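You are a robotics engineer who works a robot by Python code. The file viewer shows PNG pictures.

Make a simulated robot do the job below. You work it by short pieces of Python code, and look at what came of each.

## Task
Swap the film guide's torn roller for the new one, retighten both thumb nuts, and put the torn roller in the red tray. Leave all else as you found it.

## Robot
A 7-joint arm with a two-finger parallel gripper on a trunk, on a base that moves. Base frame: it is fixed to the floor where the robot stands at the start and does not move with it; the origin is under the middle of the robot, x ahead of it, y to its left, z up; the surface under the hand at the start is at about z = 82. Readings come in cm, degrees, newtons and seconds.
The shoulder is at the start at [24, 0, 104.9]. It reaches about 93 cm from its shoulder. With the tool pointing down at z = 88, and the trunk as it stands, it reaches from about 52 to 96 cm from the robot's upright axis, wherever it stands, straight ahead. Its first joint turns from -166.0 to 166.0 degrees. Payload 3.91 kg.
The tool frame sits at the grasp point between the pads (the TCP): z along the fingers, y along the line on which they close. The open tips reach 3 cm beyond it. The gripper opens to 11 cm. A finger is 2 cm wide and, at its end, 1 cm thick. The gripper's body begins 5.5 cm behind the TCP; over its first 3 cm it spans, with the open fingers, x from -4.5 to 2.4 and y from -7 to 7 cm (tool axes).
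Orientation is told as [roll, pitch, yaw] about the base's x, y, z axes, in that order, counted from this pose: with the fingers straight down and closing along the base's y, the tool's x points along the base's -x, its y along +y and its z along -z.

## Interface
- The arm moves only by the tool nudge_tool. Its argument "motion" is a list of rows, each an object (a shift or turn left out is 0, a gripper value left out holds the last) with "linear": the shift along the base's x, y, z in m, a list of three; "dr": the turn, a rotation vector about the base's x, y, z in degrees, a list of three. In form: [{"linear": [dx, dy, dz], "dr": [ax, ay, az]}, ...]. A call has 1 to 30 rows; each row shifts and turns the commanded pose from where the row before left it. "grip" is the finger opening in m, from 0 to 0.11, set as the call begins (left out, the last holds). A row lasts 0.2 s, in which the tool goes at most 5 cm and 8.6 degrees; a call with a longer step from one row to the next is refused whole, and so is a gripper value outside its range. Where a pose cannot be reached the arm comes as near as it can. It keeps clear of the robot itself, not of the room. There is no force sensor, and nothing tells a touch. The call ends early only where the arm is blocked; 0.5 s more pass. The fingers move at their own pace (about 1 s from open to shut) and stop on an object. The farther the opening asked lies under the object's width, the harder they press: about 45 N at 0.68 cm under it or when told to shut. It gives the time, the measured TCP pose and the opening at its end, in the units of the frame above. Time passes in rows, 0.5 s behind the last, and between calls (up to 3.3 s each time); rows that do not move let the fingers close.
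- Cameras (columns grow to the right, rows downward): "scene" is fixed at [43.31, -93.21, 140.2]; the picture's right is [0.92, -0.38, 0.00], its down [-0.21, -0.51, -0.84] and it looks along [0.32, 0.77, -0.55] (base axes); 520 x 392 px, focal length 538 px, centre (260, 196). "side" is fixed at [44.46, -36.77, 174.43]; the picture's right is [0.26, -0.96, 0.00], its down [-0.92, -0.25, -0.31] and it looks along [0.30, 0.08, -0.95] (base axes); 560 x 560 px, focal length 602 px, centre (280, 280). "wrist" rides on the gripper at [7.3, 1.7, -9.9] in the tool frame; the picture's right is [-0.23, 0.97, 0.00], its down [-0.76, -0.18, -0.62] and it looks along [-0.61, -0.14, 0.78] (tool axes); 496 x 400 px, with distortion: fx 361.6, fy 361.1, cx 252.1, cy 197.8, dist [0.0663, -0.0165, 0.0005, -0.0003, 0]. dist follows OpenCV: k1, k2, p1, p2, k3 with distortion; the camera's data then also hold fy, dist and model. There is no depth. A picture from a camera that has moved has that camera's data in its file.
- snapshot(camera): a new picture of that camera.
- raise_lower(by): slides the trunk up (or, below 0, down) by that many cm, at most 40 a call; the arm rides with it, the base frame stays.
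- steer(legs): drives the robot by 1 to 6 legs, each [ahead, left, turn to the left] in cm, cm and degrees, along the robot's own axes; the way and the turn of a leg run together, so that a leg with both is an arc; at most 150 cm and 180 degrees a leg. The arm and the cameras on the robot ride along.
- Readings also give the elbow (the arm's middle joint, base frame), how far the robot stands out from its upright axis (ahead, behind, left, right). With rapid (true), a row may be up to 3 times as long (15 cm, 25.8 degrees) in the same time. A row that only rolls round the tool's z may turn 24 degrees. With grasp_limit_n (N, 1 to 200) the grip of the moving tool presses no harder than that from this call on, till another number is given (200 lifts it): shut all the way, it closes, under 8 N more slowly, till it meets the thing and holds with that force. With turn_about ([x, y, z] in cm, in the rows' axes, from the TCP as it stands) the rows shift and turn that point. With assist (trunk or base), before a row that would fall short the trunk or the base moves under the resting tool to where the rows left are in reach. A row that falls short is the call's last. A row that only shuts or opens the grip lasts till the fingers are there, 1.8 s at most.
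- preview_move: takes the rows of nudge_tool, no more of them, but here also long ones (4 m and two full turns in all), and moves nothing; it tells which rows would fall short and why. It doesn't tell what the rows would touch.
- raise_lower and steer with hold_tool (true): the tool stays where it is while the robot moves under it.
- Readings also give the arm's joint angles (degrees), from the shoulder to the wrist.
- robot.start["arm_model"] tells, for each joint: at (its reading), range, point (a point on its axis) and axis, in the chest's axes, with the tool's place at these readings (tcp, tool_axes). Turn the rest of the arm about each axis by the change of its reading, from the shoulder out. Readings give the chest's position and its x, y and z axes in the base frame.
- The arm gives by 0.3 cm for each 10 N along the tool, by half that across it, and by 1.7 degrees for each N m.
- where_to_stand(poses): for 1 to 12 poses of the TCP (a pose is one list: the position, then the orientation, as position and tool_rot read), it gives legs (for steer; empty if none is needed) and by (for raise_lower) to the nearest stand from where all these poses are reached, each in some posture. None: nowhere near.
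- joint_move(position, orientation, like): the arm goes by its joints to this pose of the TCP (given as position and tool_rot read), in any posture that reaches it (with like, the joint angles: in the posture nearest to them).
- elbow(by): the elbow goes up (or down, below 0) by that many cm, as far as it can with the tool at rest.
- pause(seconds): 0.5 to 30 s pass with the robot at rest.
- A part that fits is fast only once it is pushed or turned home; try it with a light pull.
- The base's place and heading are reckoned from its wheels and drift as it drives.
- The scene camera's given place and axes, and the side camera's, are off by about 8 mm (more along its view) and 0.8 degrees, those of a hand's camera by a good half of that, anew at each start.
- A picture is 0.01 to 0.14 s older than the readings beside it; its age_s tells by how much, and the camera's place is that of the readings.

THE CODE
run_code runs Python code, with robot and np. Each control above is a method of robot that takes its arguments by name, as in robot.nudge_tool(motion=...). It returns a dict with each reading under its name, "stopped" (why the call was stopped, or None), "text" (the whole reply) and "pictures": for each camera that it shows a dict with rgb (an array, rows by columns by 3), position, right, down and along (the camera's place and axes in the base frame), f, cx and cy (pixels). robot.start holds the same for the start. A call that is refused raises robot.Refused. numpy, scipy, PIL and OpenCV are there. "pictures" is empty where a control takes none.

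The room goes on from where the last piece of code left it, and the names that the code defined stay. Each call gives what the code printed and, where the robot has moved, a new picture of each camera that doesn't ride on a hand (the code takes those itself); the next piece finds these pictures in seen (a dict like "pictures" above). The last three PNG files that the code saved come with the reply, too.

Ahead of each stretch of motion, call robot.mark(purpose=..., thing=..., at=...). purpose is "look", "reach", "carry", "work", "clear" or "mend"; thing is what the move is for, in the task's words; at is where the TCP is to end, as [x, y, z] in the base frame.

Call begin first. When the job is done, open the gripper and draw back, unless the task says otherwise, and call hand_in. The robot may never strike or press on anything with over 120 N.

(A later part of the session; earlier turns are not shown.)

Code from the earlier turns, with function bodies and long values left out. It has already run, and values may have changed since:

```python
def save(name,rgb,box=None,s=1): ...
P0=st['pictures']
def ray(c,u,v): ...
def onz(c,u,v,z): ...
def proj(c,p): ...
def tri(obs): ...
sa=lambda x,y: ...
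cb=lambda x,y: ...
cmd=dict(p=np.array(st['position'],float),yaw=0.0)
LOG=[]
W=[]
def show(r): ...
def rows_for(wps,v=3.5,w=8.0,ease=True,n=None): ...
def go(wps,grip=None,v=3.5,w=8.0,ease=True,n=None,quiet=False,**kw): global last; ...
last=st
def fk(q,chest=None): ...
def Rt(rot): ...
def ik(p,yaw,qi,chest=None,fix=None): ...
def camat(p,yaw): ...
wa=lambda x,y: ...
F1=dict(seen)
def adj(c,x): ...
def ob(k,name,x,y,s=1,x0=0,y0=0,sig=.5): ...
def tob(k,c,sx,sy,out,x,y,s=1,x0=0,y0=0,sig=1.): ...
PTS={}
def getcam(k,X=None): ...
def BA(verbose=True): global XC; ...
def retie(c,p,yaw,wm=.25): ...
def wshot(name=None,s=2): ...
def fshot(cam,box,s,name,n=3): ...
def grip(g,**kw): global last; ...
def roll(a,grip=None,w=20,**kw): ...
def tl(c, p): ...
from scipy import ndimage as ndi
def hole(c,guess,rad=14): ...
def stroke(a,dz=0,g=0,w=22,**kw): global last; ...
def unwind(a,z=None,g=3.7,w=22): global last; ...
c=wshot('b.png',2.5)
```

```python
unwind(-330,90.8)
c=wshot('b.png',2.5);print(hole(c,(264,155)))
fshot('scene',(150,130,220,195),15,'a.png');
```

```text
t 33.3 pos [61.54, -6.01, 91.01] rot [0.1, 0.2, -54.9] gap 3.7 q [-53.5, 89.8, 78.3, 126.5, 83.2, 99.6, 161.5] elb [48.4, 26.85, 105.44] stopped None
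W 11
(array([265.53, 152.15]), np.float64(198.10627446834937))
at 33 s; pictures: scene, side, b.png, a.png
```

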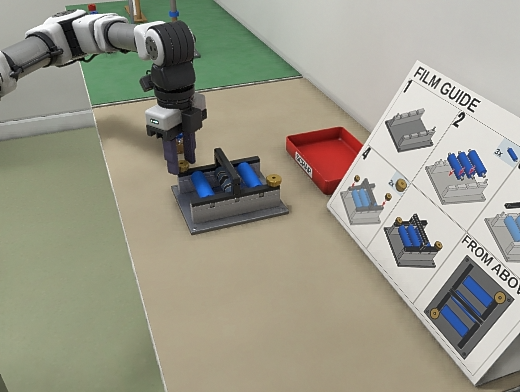

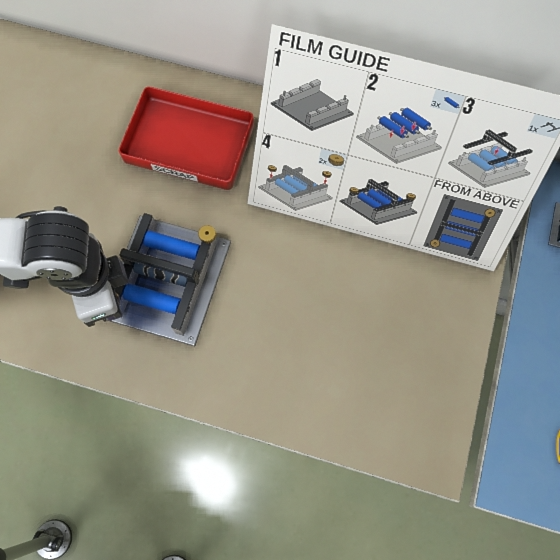

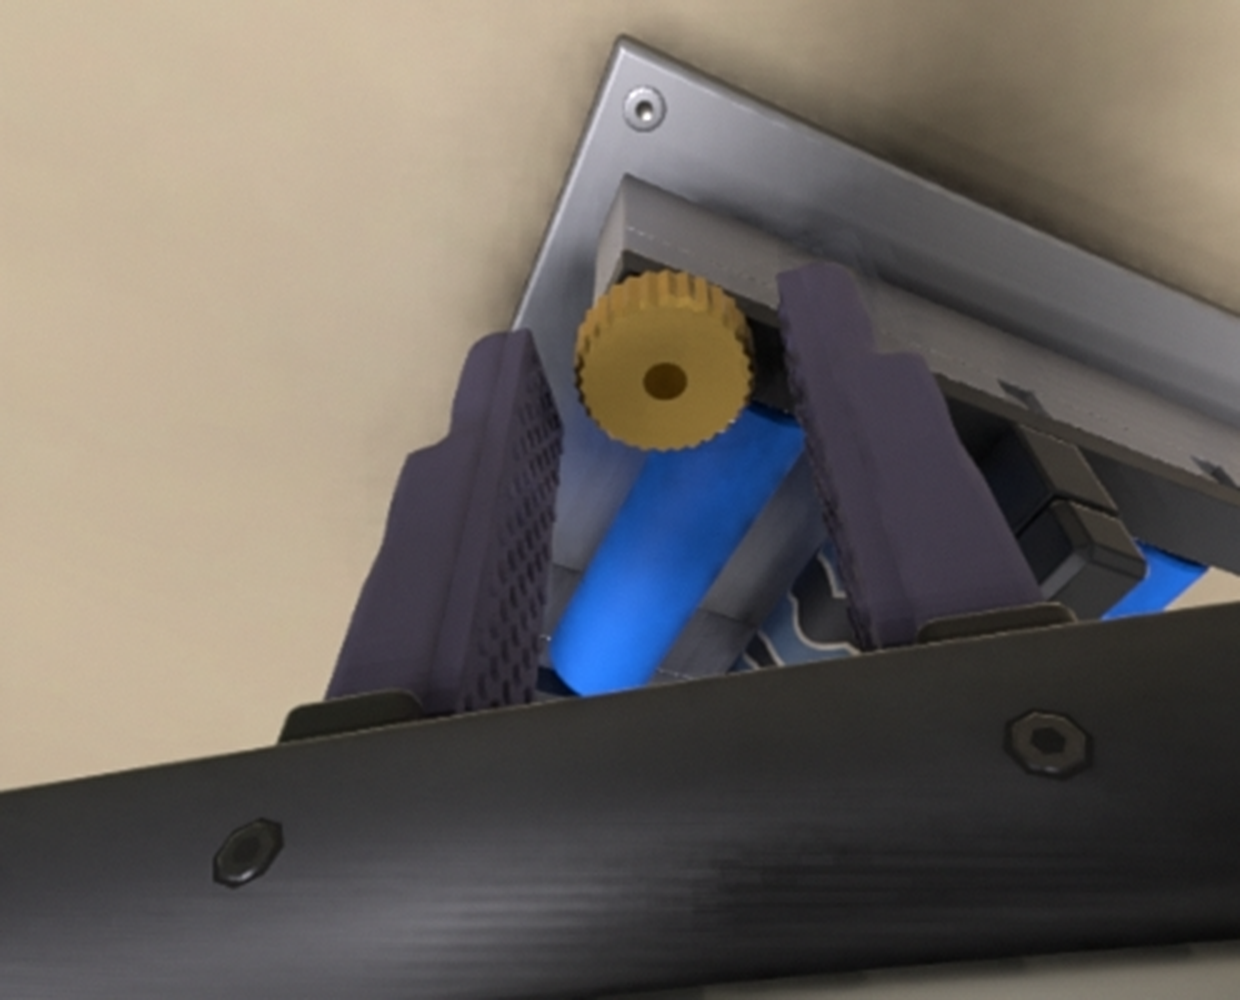

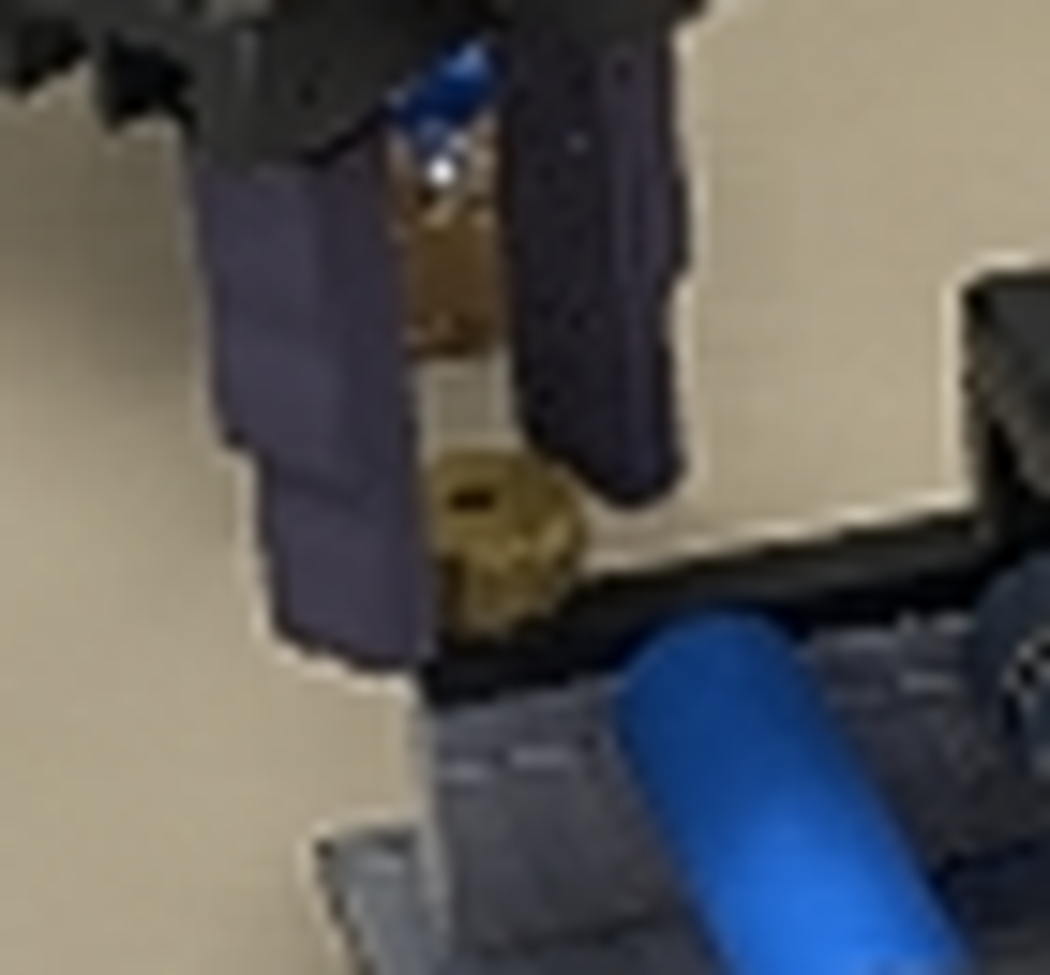

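```python
cmd['p'][2]=91.0
grip(0)
r=go([(*(cmd['p']+[0,0,.45]),cmd['yaw']+330)],w=22);print(cmd)
c=wshot('b.png',2.5);print(hole(c,(264,155)))
fshot('scene',(150,130,220,195),15,'a.png');
```

```text
t 34.0 pos [61.55, -6.0, 91.0] rot [0.1, 0.1, -55.0] gap 2.62 q [-53.6, 89.9, 78.3, 126.5, 83.2, 99.6, 161.5] elb [48.4, 26.85, 105.44] stopped None
t 37.8 pos [61.67, -5.87, 91.22] rot [-0.1, -0.1, -85.1] gap 2.58 q [-56.0, 109.3, 88.1, 126.5, 73.1, 80.1, -164.3] elb [45.94, 26.18, 116.67] stopped None
{'p': array([61.67, -6.07, 91.45]), 'yaw': 275.0}
W 12
(array([265.15, 151.98]), np.float64(199.58295046979794))
at 38 s; pictures: scene, side, b.png, a.png
```

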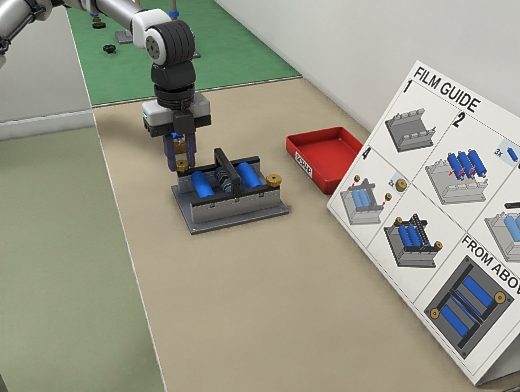

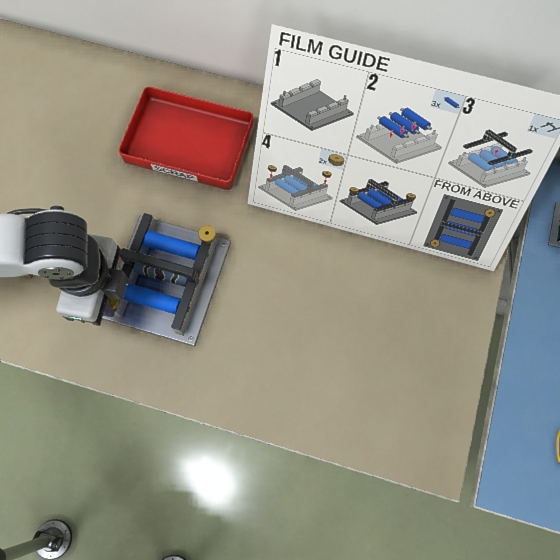

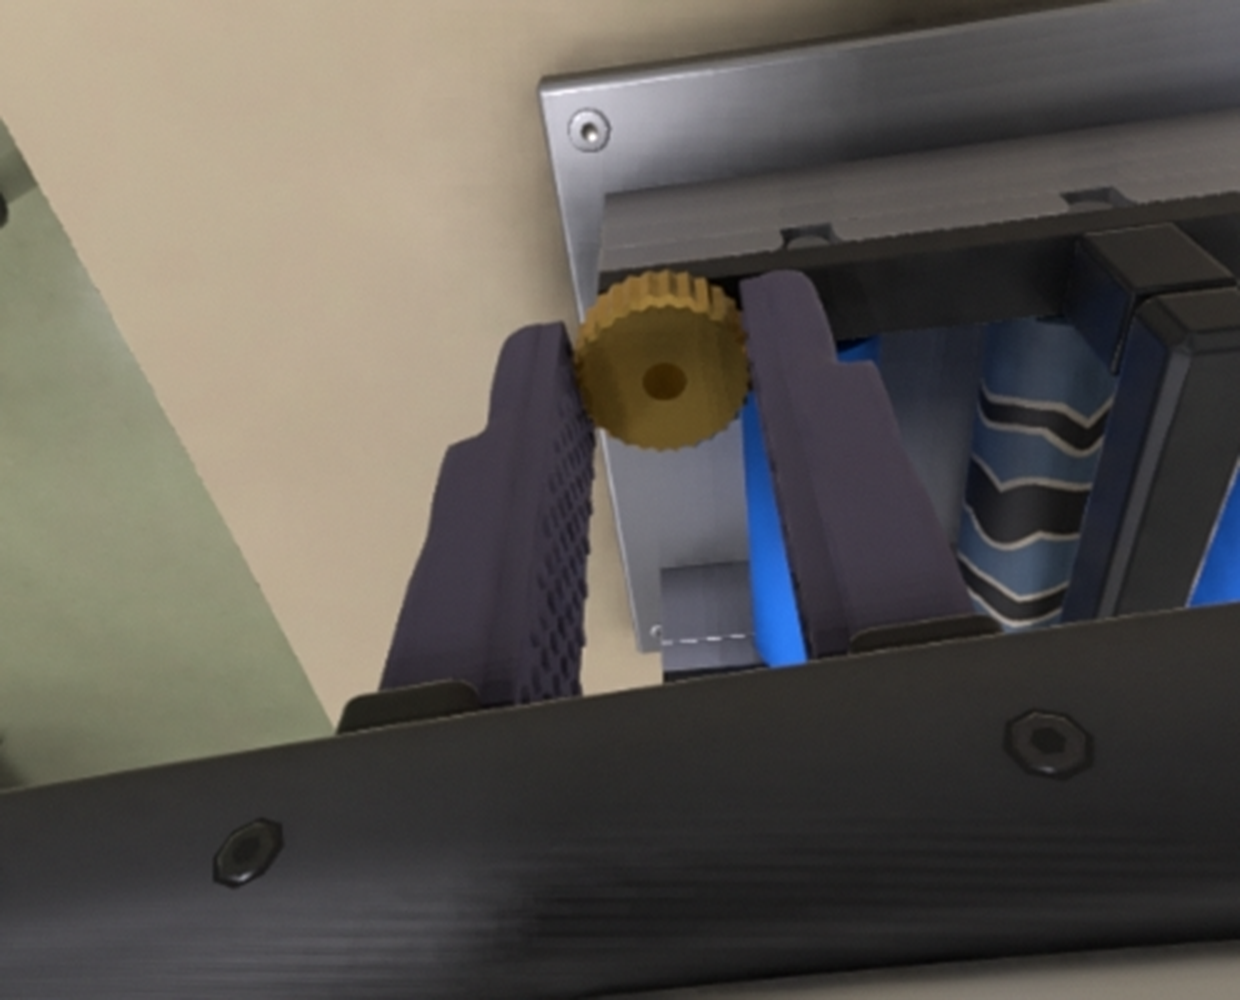

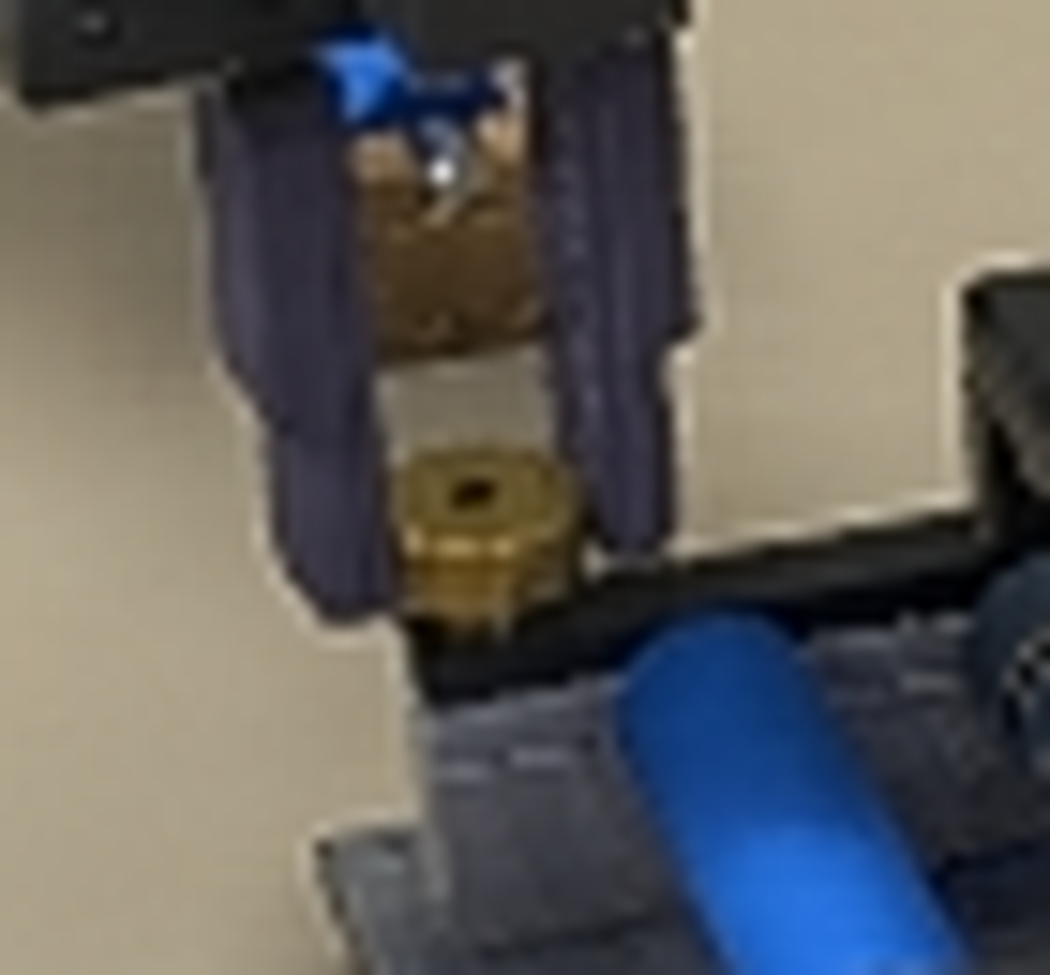

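```python
unwind(-330,91.0)
c=wshot();print(hole(c,(264,155)))
grip(0)
r=go([(*(cmd['p']+[0,0,.45]),cmd['yaw']+330)],w=22);print(cmd)
c=wshot('b.png',2.5);print(hole(c,(264,155)))
fshot('scene',(150,130,220,195),15,'a.png');
```

```text
t 42.0 pos [61.5, -5.88, 91.09] rot [0.0, 0.1, -55.4] gap 3.7 q [-53.6, 89.1, 78.7, 126.6, 83.9, 99.7, 161.9] elb [48.13, 26.85, 105.07] stopped None
W 13
(array([265.58, 153.74]), np.float64(200.07950024424628))
t 42.8 pos [61.51, -5.88, 91.09] rot [0.0, 0.1, -55.3] gap 2.64 q [-53.6, 89.1, 78.7, 126.6, 83.9, 99.7, 161.8] elb [48.13, 26.85, 105.07] stopped None
t 46.6 pos [61.61, -5.97, 91.21] rot [-0.1, 0.1, -84.8] gap 2.62 q [-56.1, 112.5, 89.6, 126.5, 71.3, 77.2, -163.4] elb [45.18, 25.72, 118.62] stopped None
{'p': array([61.67, -6.07, 91.45]), 'yaw': 275.0}
W 14
(array([265.25, 153.51]), np.float64(201.93622444565645))
at 47 s; pictures: scene, side, b.png, a.png
```

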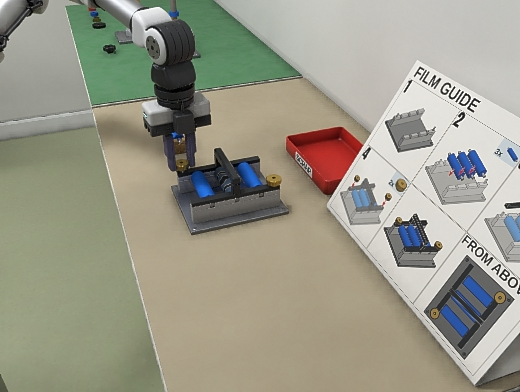

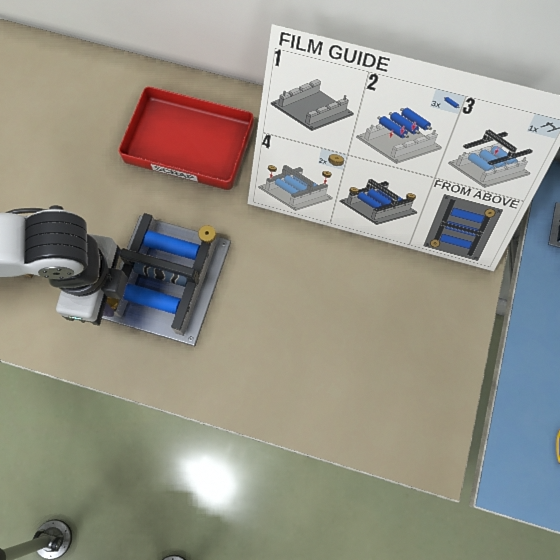

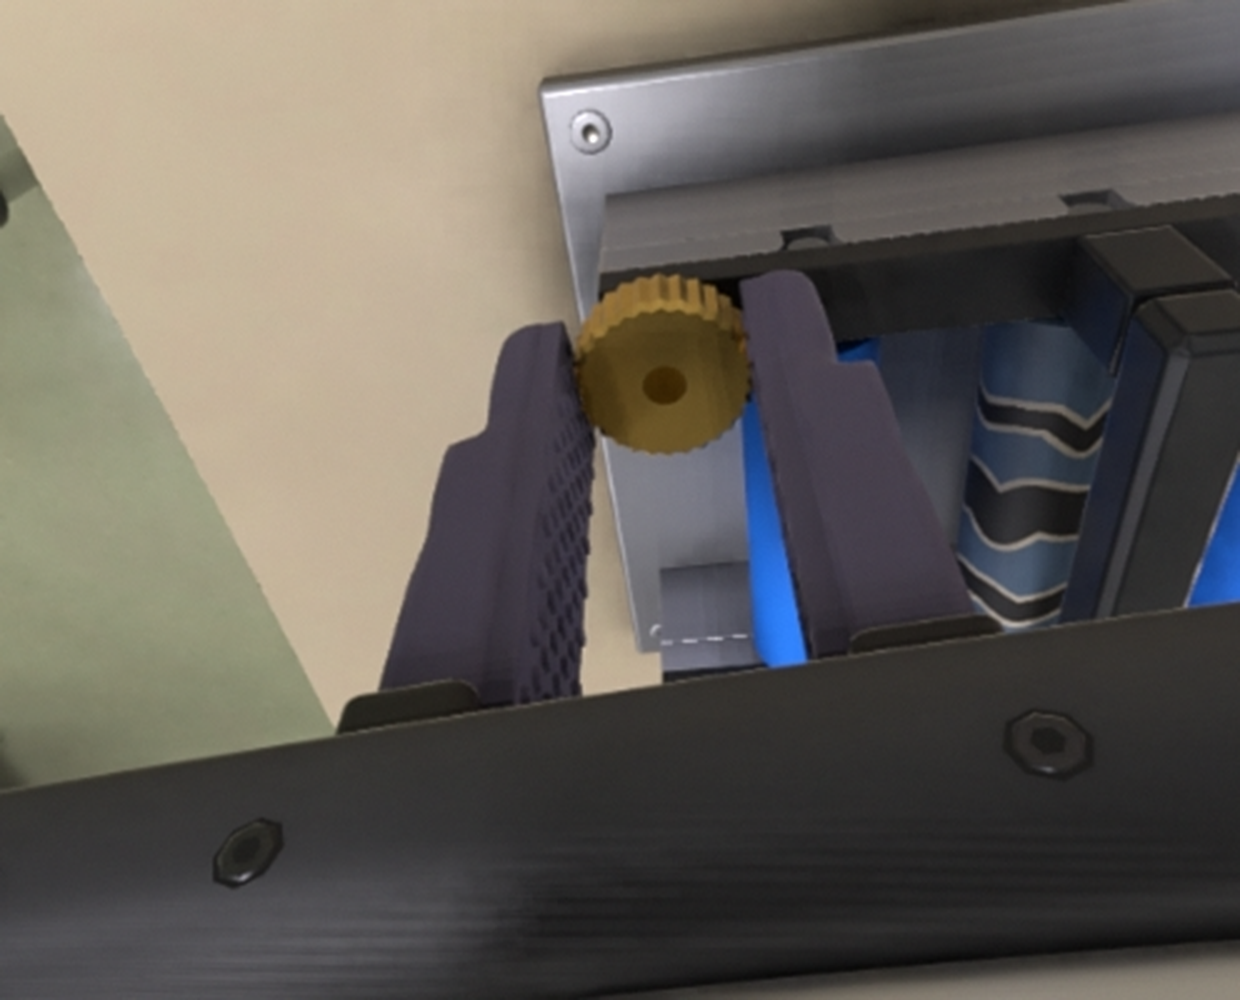

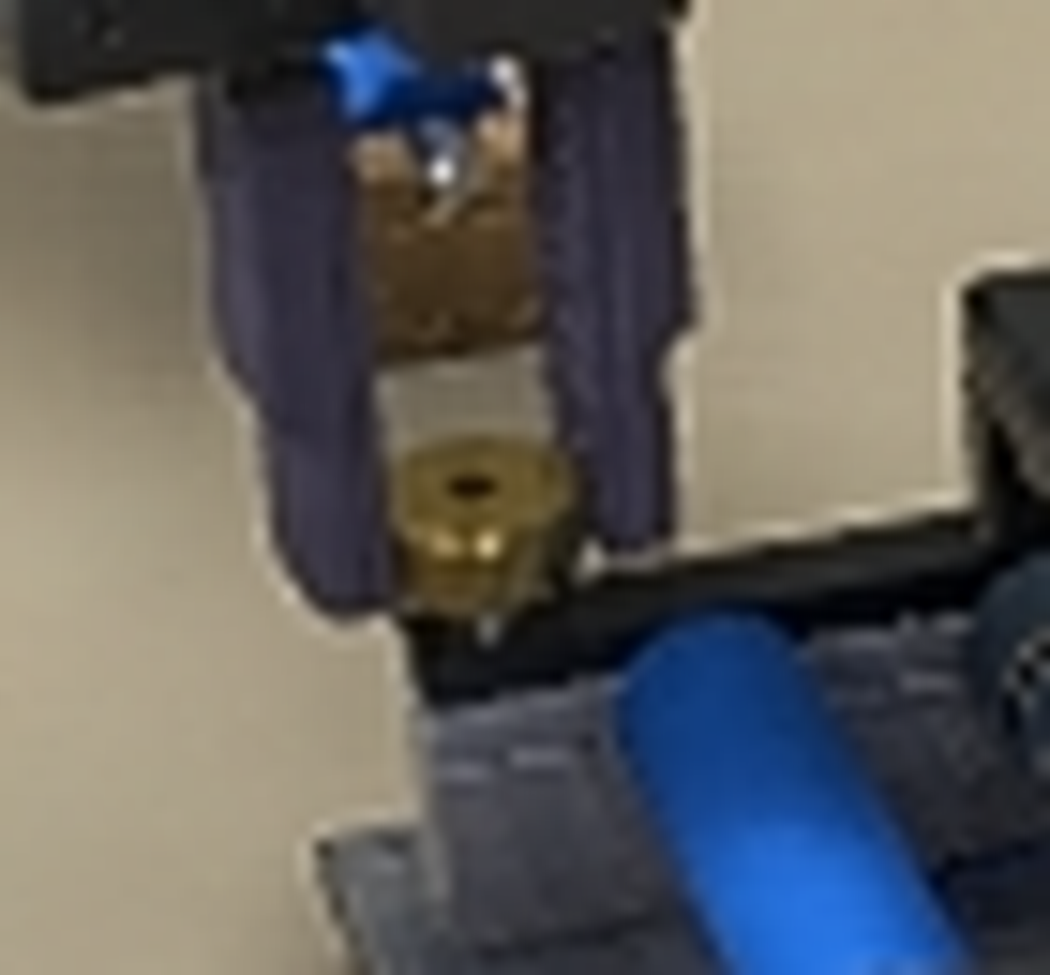

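```python
unwind(-330,91.05)
c=wshot();print(hole(c,(264,155)))
grip(0)
r=go([(*(cmd['p']+[0,0,.45]),cmd['yaw']+330)],w=22);print(cmd)
c=wshot();print(hole(c,(264,155)))
fshot('scene',(150,130,220,195),15,'a.png');
```

```text
t 51.0 pos [61.67, -6.07, 91.21] rot [-0.2, -0.1, -55.0] gap 3.68 q [-53.9, 90.3, 79.2, 126.5, 83.1, 98.4, 161.8] elb [47.93, 26.72, 105.63] stopped None
W 15
(array([266.42, 154.33]), np.float64(203.4260011207702))
t 51.7 pos [61.71, -6.05, 91.21] rot [-0.2, -0.1, -55.0] gap 2.6 q [-53.9, 90.3, 79.2, 126.5, 83.2, 98.4, 161.8] elb [47.93, 26.72, 105.63] stopped None
t 55.5 pos [61.67, -6.05, 91.58] rot [0.3, 0.1, -84.8] gap 2.62 q [-56.1, 111.4, 88.6, 126.5, 72.0, 78.5, -164.0] elb [45.68, 25.92, 118.03] stopped None
{'p': array([61.67, -6.07, 91.5 ]), 'yaw': 275.0}
W 16
(array([265.06, 154.39]), np.float64(201.2440892866784))
at 56 s; pictures: scene, side, a.png
```

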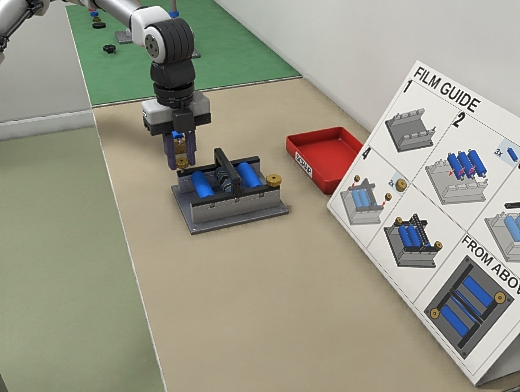

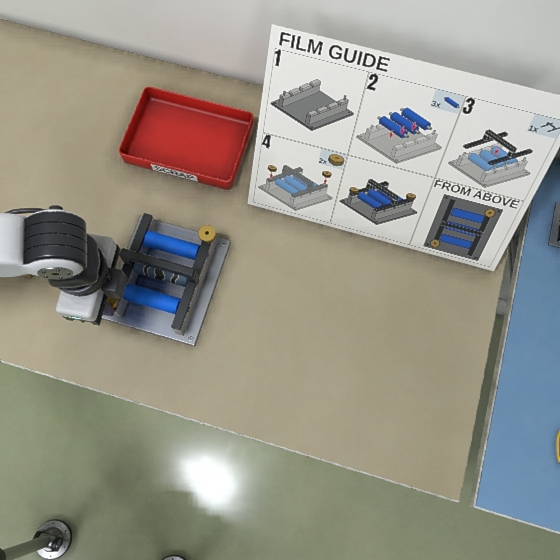

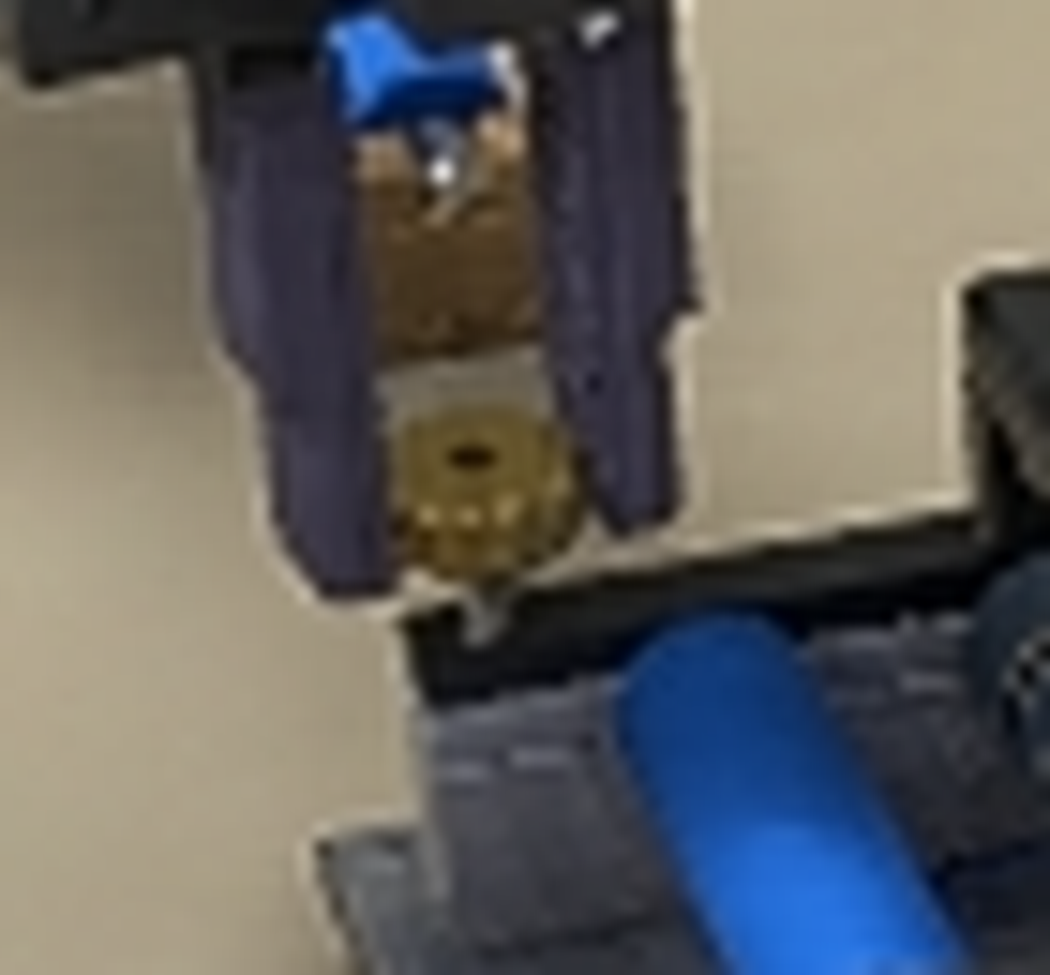

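```python
cs=getcam('scene');cd=getcam('side')
im=F1['scene']['rgb']
save('a.png',P0['scene']['rgb'],(152,110,202,160),22)
for x,y in [(140+165/5,100+272/5),(140+251/5,100+260/5)]: print(onz(cs,x-.5,y-.5,82.1))
print('plate bottom',tri([(cs,150+335/8-.5,135+800/8-.5)])[0] if False else '')
for z in (81.9,82.1,82.3): print(z,onz(cs,150+335/8-.5,135+799/8-.5,z),onz(cs,150+1111/8-.5,135+628/8-.5,z))
print(PTS['pNR'],PTS['pFR'])
BSTUD=dict(p=cmd['p'].copy(),yaw=cmd['yaw'],meas=np.array(last['position']),w=16)
rows,_=rows_for([(61.67,-6.07,93.2,275),(61.6,0,92.5,275),(61.6,2.5,89,275),(61.6,2.5,85.6,275)])
print(robot.preview_move(motion=rows)['text'])
```

```text
[63.4   9.74 82.1 ]
[67.13  9.35 82.1 ]
plate bottom 
81.9 [ 59.53 -18.77  81.9 ] [ 77.66 -19.36  81.9 ]
82.1 [ 59.48 -19.02  82.1 ] [ 77.54 -19.61  82.1 ]
82.3 [ 59.42 -19.27  82.3 ] [ 77.42 -19.86  82.3 ]
[ 59.42 -19.07  82.52] [ 77.52 -19.59  82.68]
every row is in reach
at 56 s; pictures: scene, side, a.png
```

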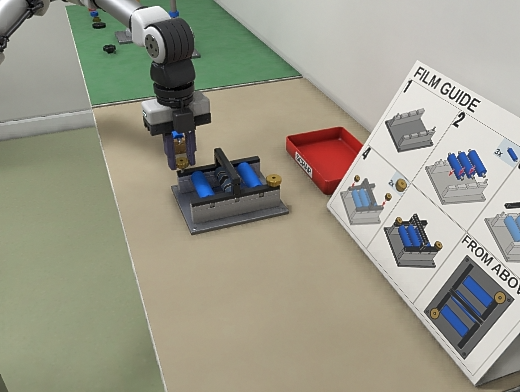

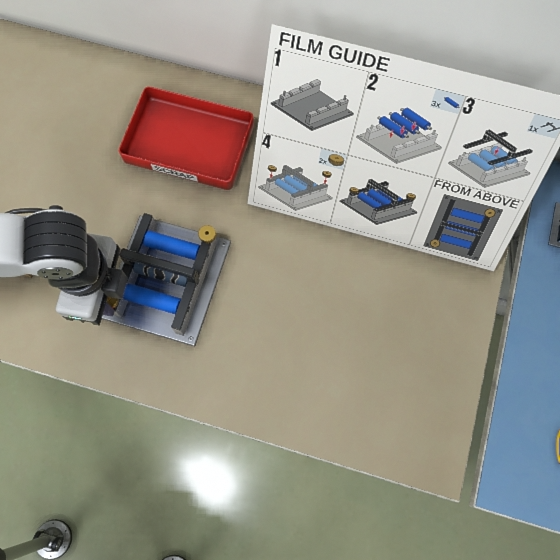

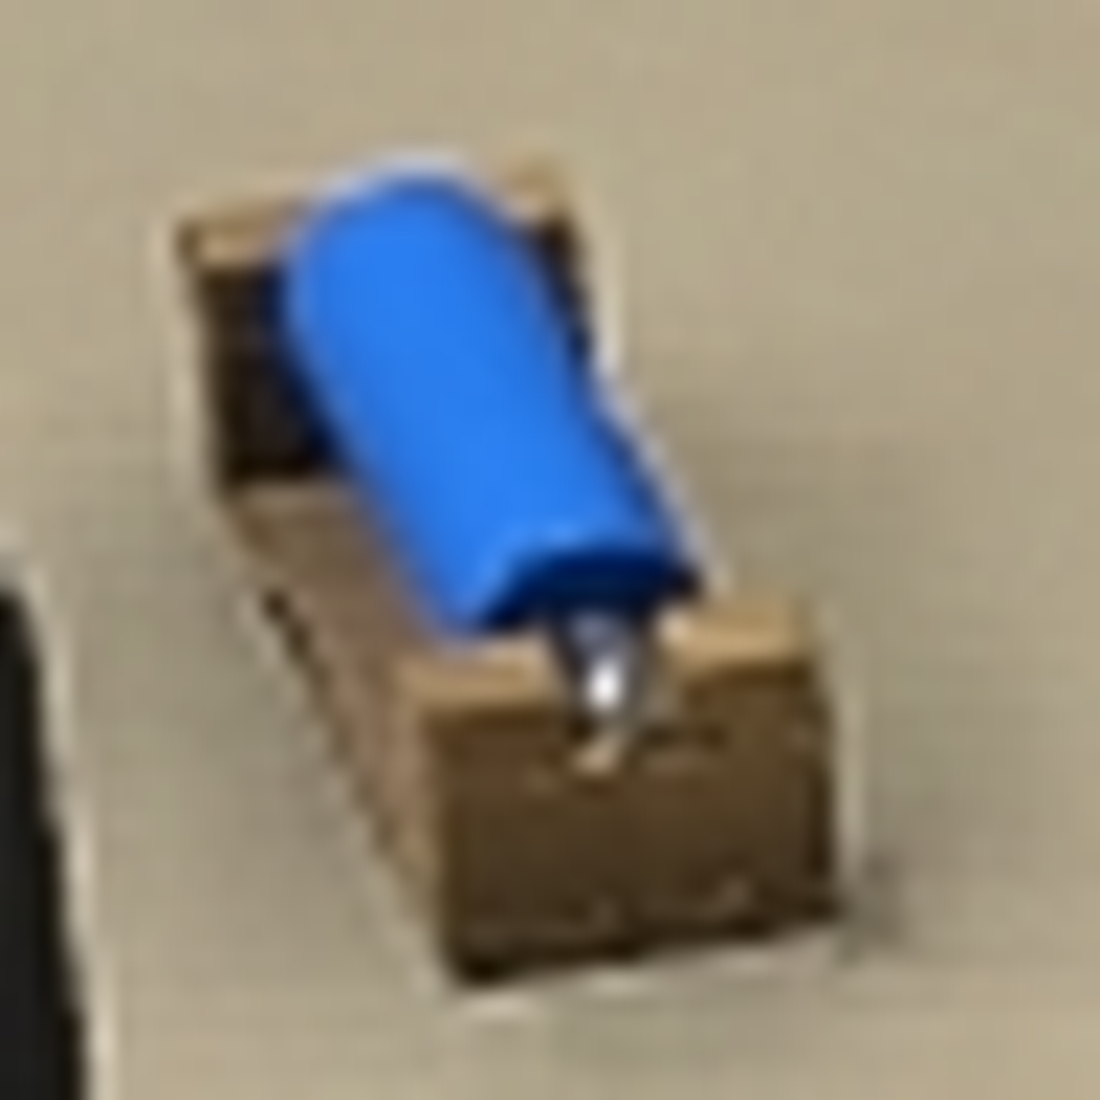

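```python
robot.mark(purpose='carry',thing='near thumb nut',at=[61,2,85.5])
r=go([(61.67,-6.07,93.0,275),(61.5,-4,93.2,275),(61.1,0.5,91.5,275),(61,2,88.5,275),(61,2,86.8,275),(61,2,85.45,275)],v=2.2)
c=wshot('b.png',2.5);print(hole(c,(264,155)))
fshot('scene',(140,130,220,205),13,'a.png');
```

```text
t 57.7 pos [60.81, 2.11, 85.48] rot [0.2, 0.0, -85.2] gap 0.0 q [-67.5, 106.1, 95.8, 129.9, 81.3, 75.3, -155.4] elb [40.47, 30.57, 114.38] stopped None
W 17
(array([253.52, 158.74]), np.float64(79.83939135243972))
at 58 s; pictures: scene, side, b.png, a.png
```

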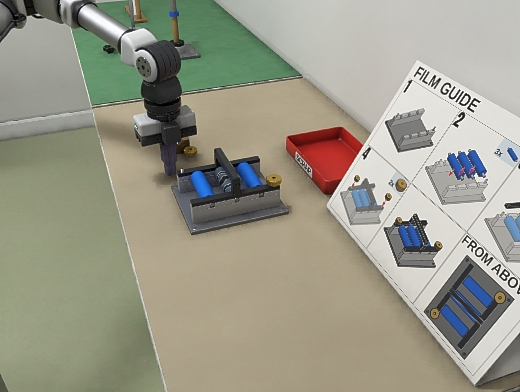

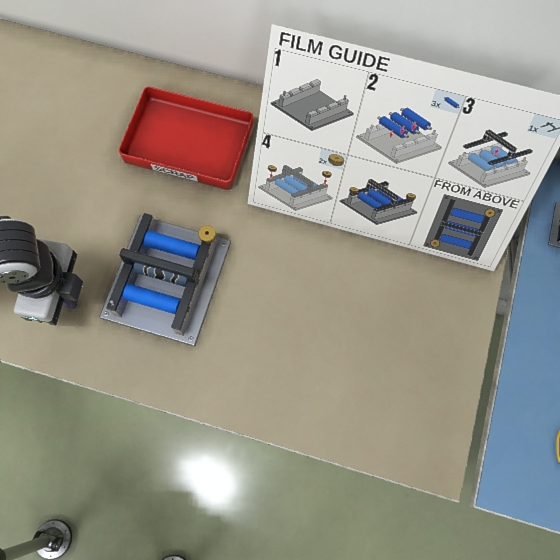

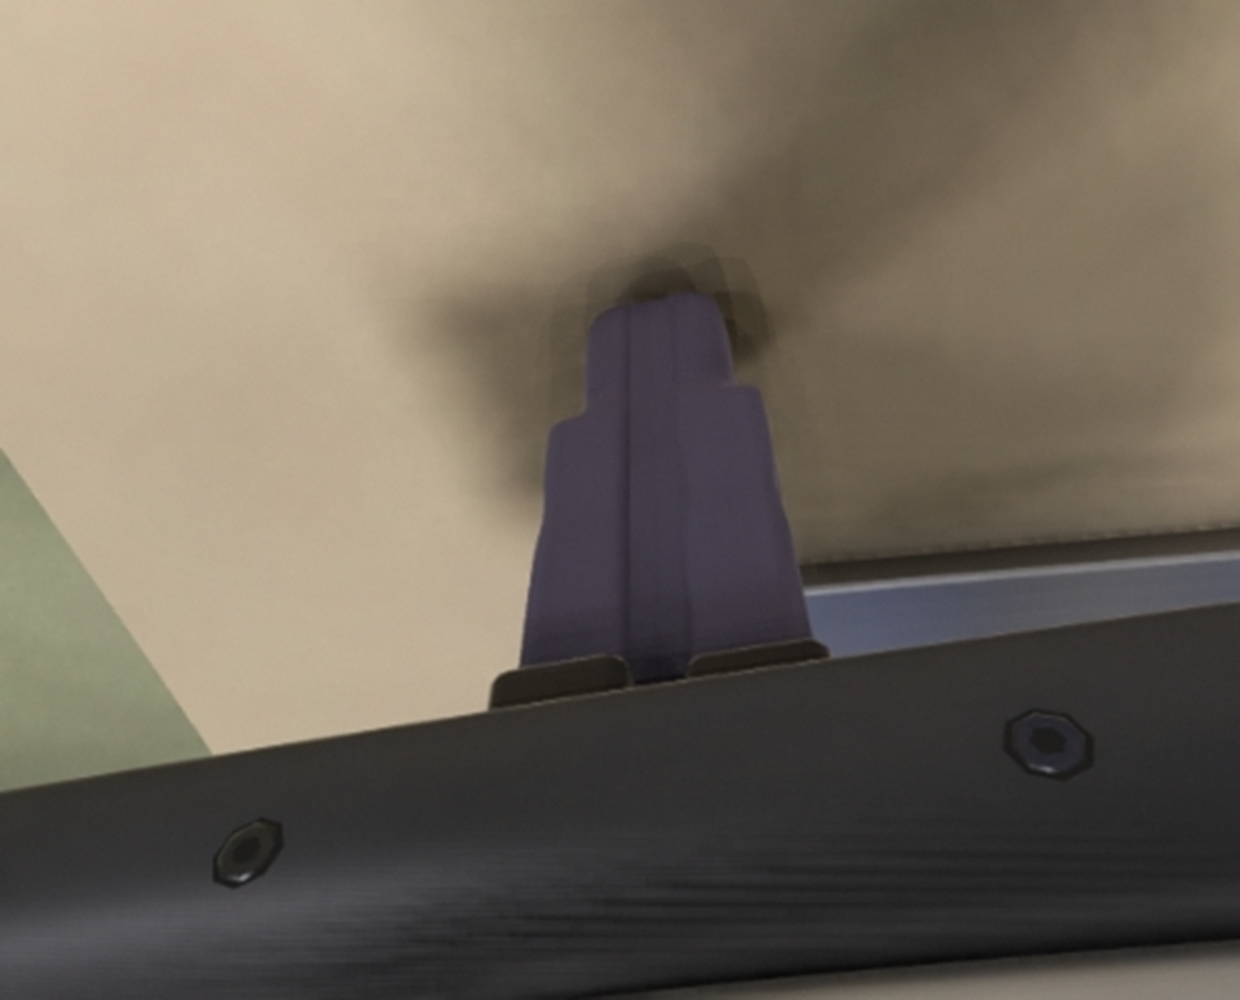

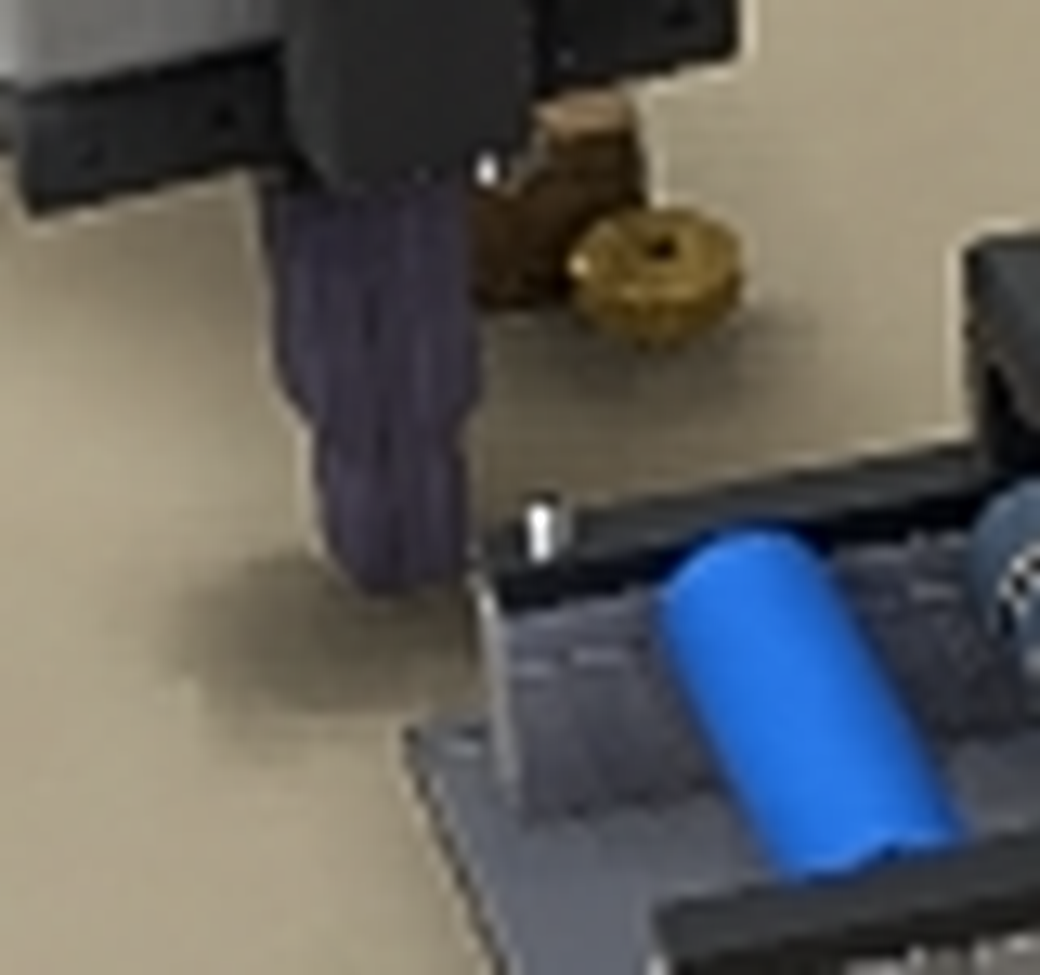

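```python
im=fshot('scene',(170,135,210,170),28,'a.png',6);
fshot('side',(0,220,160,350),7,'b.png');
for z in (83.2,83.6): print(onz(cs,140+660/13-.5,130+247/13-.5,z))
print(last['text'])
```

```text
[67.14  8.64 83.2 ]
[66.98  7.92 83.6 ]
clock: 57.7
position: [60.81, 2.11, 85.48]
tool_rot: [0.2, 0.0, -85.2]
finger_gap: 0.0
joint angles: [-67.5, 106.1, 95.8, 129.9, 81.3, 75.3, -155.4]
elbow: [40.47, 30.57, 114.38]
joints allow a turn about the tool's z of: [320.0, -20.0]
trunk travel left (down, up): [-56.4, 11.9]
robot x, y, heading: [-0.16, -0.02, -0.2]
stands out: [66.7, 34.0, 38.1, 34.0]
chest position: [13.96, 0.02, 104.87]
chest axes: [[1.0, 0.0, 0.0], [0.0, 1.0, 0.0], [0.0, 0.0, 1.0]]
at 58 s; pictures: a.png, b.png
```

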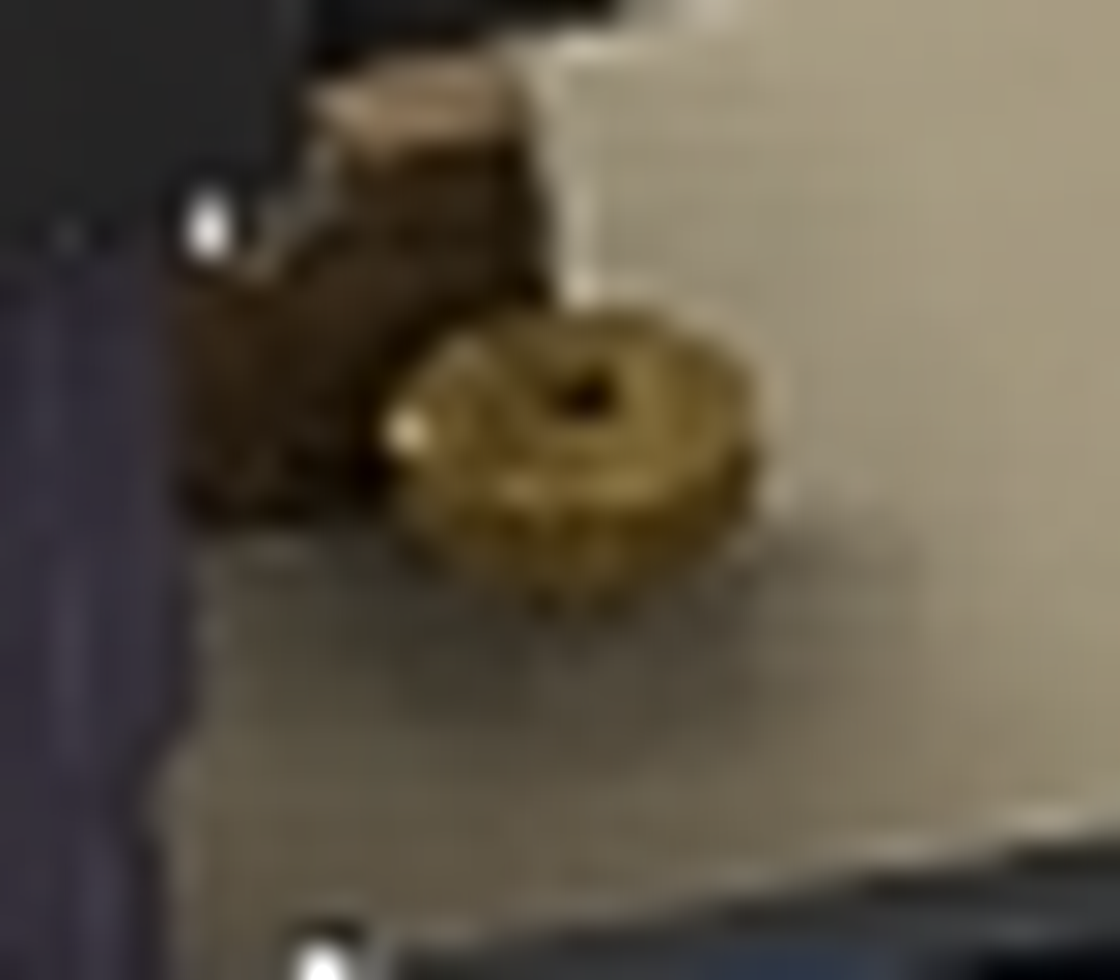

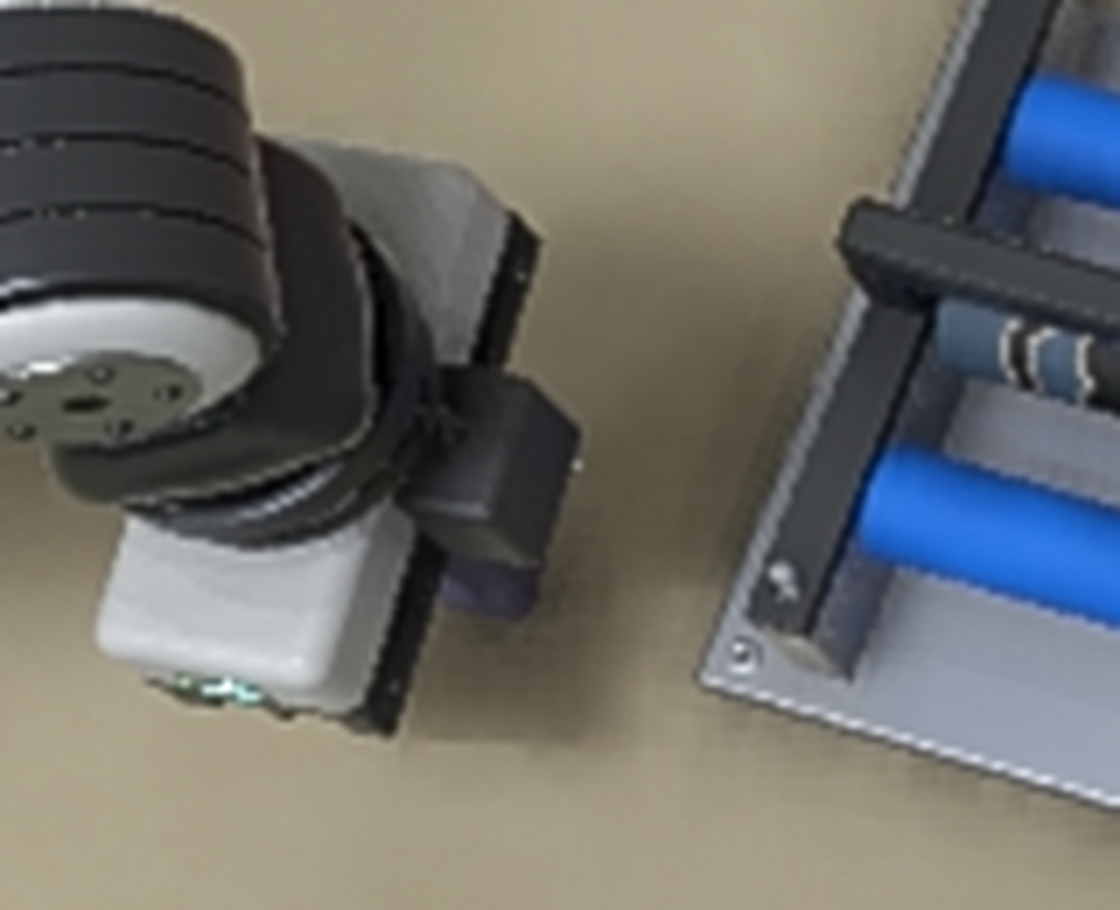

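```python
im=fshot('scene',(170,158,200,184),36,'a.png',6);
for z in (87.05,87.55,88.05,88.55): print(z,(proj(cs,[61.66,-6.08,z])+.5-[170,158])*36,(proj(cd,[61.66,-6.08,z])+.5-[100,290])*36)
fshot('side',(100,290,125,318),36,'b.png',6);
rows,_=rows_for([(61.67,-6.07,93.0,275)]) 
cmd_save=dict(p=cmd['p'].copy(),yaw=cmd['yaw']);cmd['p']=BSTUD['p'].copy()
rows,_=rows_for([(61.67,-6.07,93.0,275),(61.5,-4,93.2,275),(61.1,0.5,91.5,275),(61,2,88.5,275),(61,2,86.8,275),(61,2,85.45,275)],v=2.2)
cmd['p']=cmd_save['p']
print(np.array([r['linear'] for r in rows])*100)
for k in (1,): print(hole(W[16],(264,155)), tl(W[16],onz(getcam(16),265.06,154.39,W[16]['tcp'][2]-2.05)))
```

```text
87.05 [438.11 493.31] [456.01 463.67]
87.55 [429.74 410.77] [424.52 431.21]
88.05 [421.32 327.76] [392.69 398.39]
88.55 [412.86 244.3 ] [360.53 365.23]
[[ 0.    0.    0.99]
 [-0.12  1.45  0.65]
 [-0.16  1.88 -0.42]
 [-0.16  1.84 -0.7 ]
 [-0.14  1.61 -0.95]
 [-0.06  0.88 -1.77]
 [-0.03  0.4  -1.88]
 [ 0.    0.   -1.38]
 [ 0.    0.   -0.59]]
(array([265.06, 154.39]), np.float64(201.2440892866784)) [ 0.01 -0.01  2.05]
at 58 s; pictures: a.png, b.png
```

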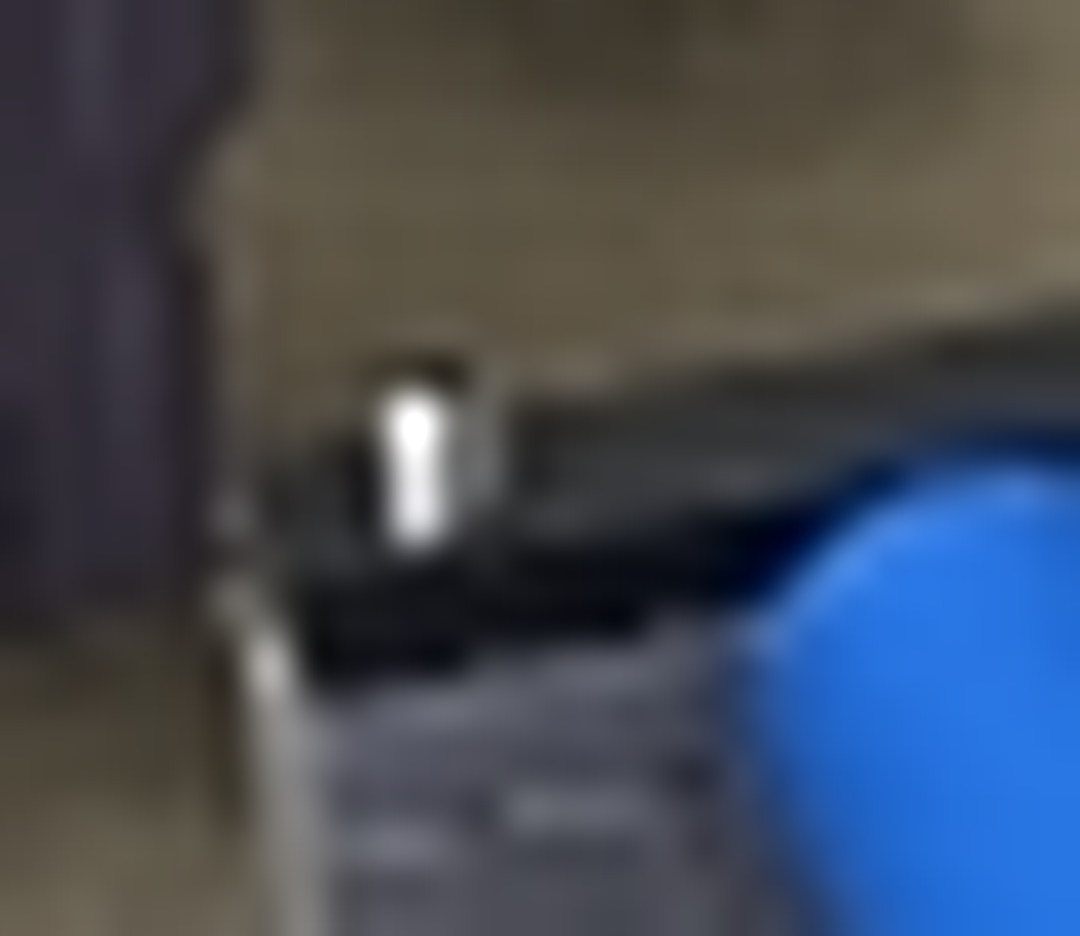

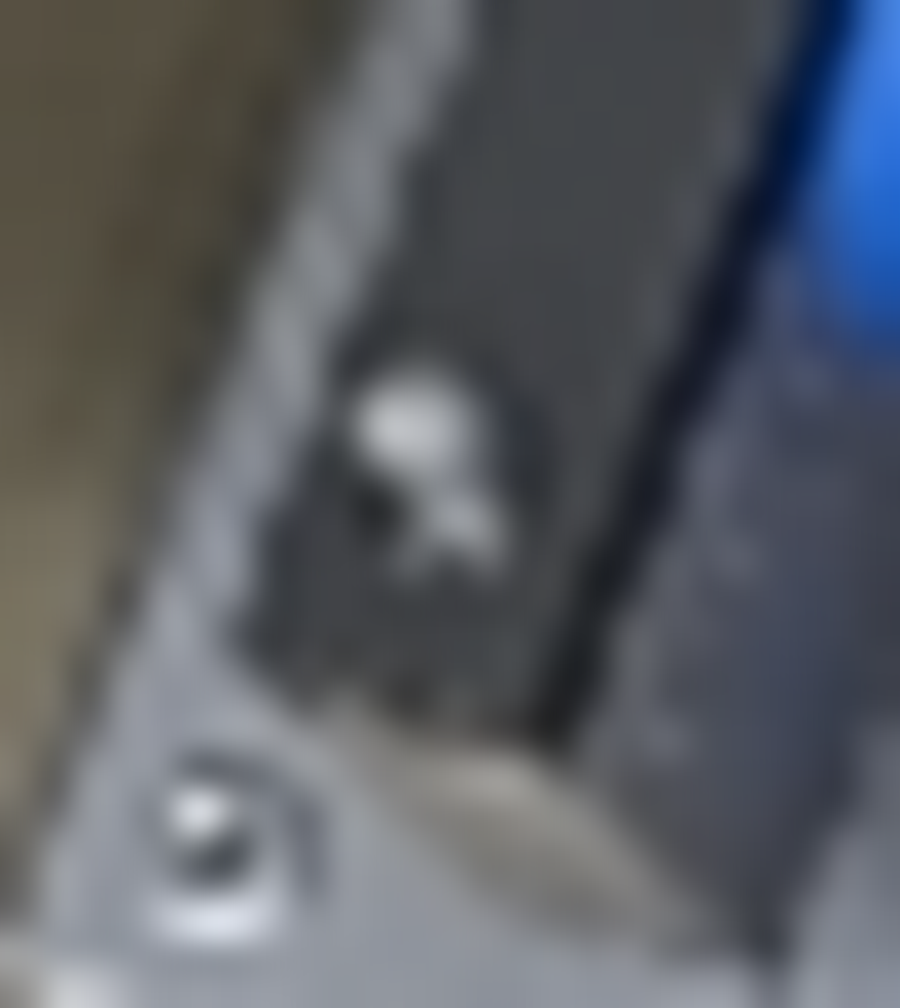

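```python
robot.mark(purpose='reach',thing='far thumb nut',at=[75.7,-16.75,90.55])
r=go([(61.5,1.7,90,215),(66,-1,97,105)],grip=6,w=8.4)
c=wshot('b.png',2.5)
fshot('side',(0,200,160,350),7,'a.png');
```

```text
t 62.5 pos [65.94, -0.88, 97.18] rot [0.0, -0.1, 105.0] gap 6.05 q [-58.4, 99.7, 75.8, 116.5, 74.9, 98.1, 14.7] elb [45.49, 28.13, 111.64] stopped None
W 18
at 63 s; pictures: scene, side, b.png, a.png
```

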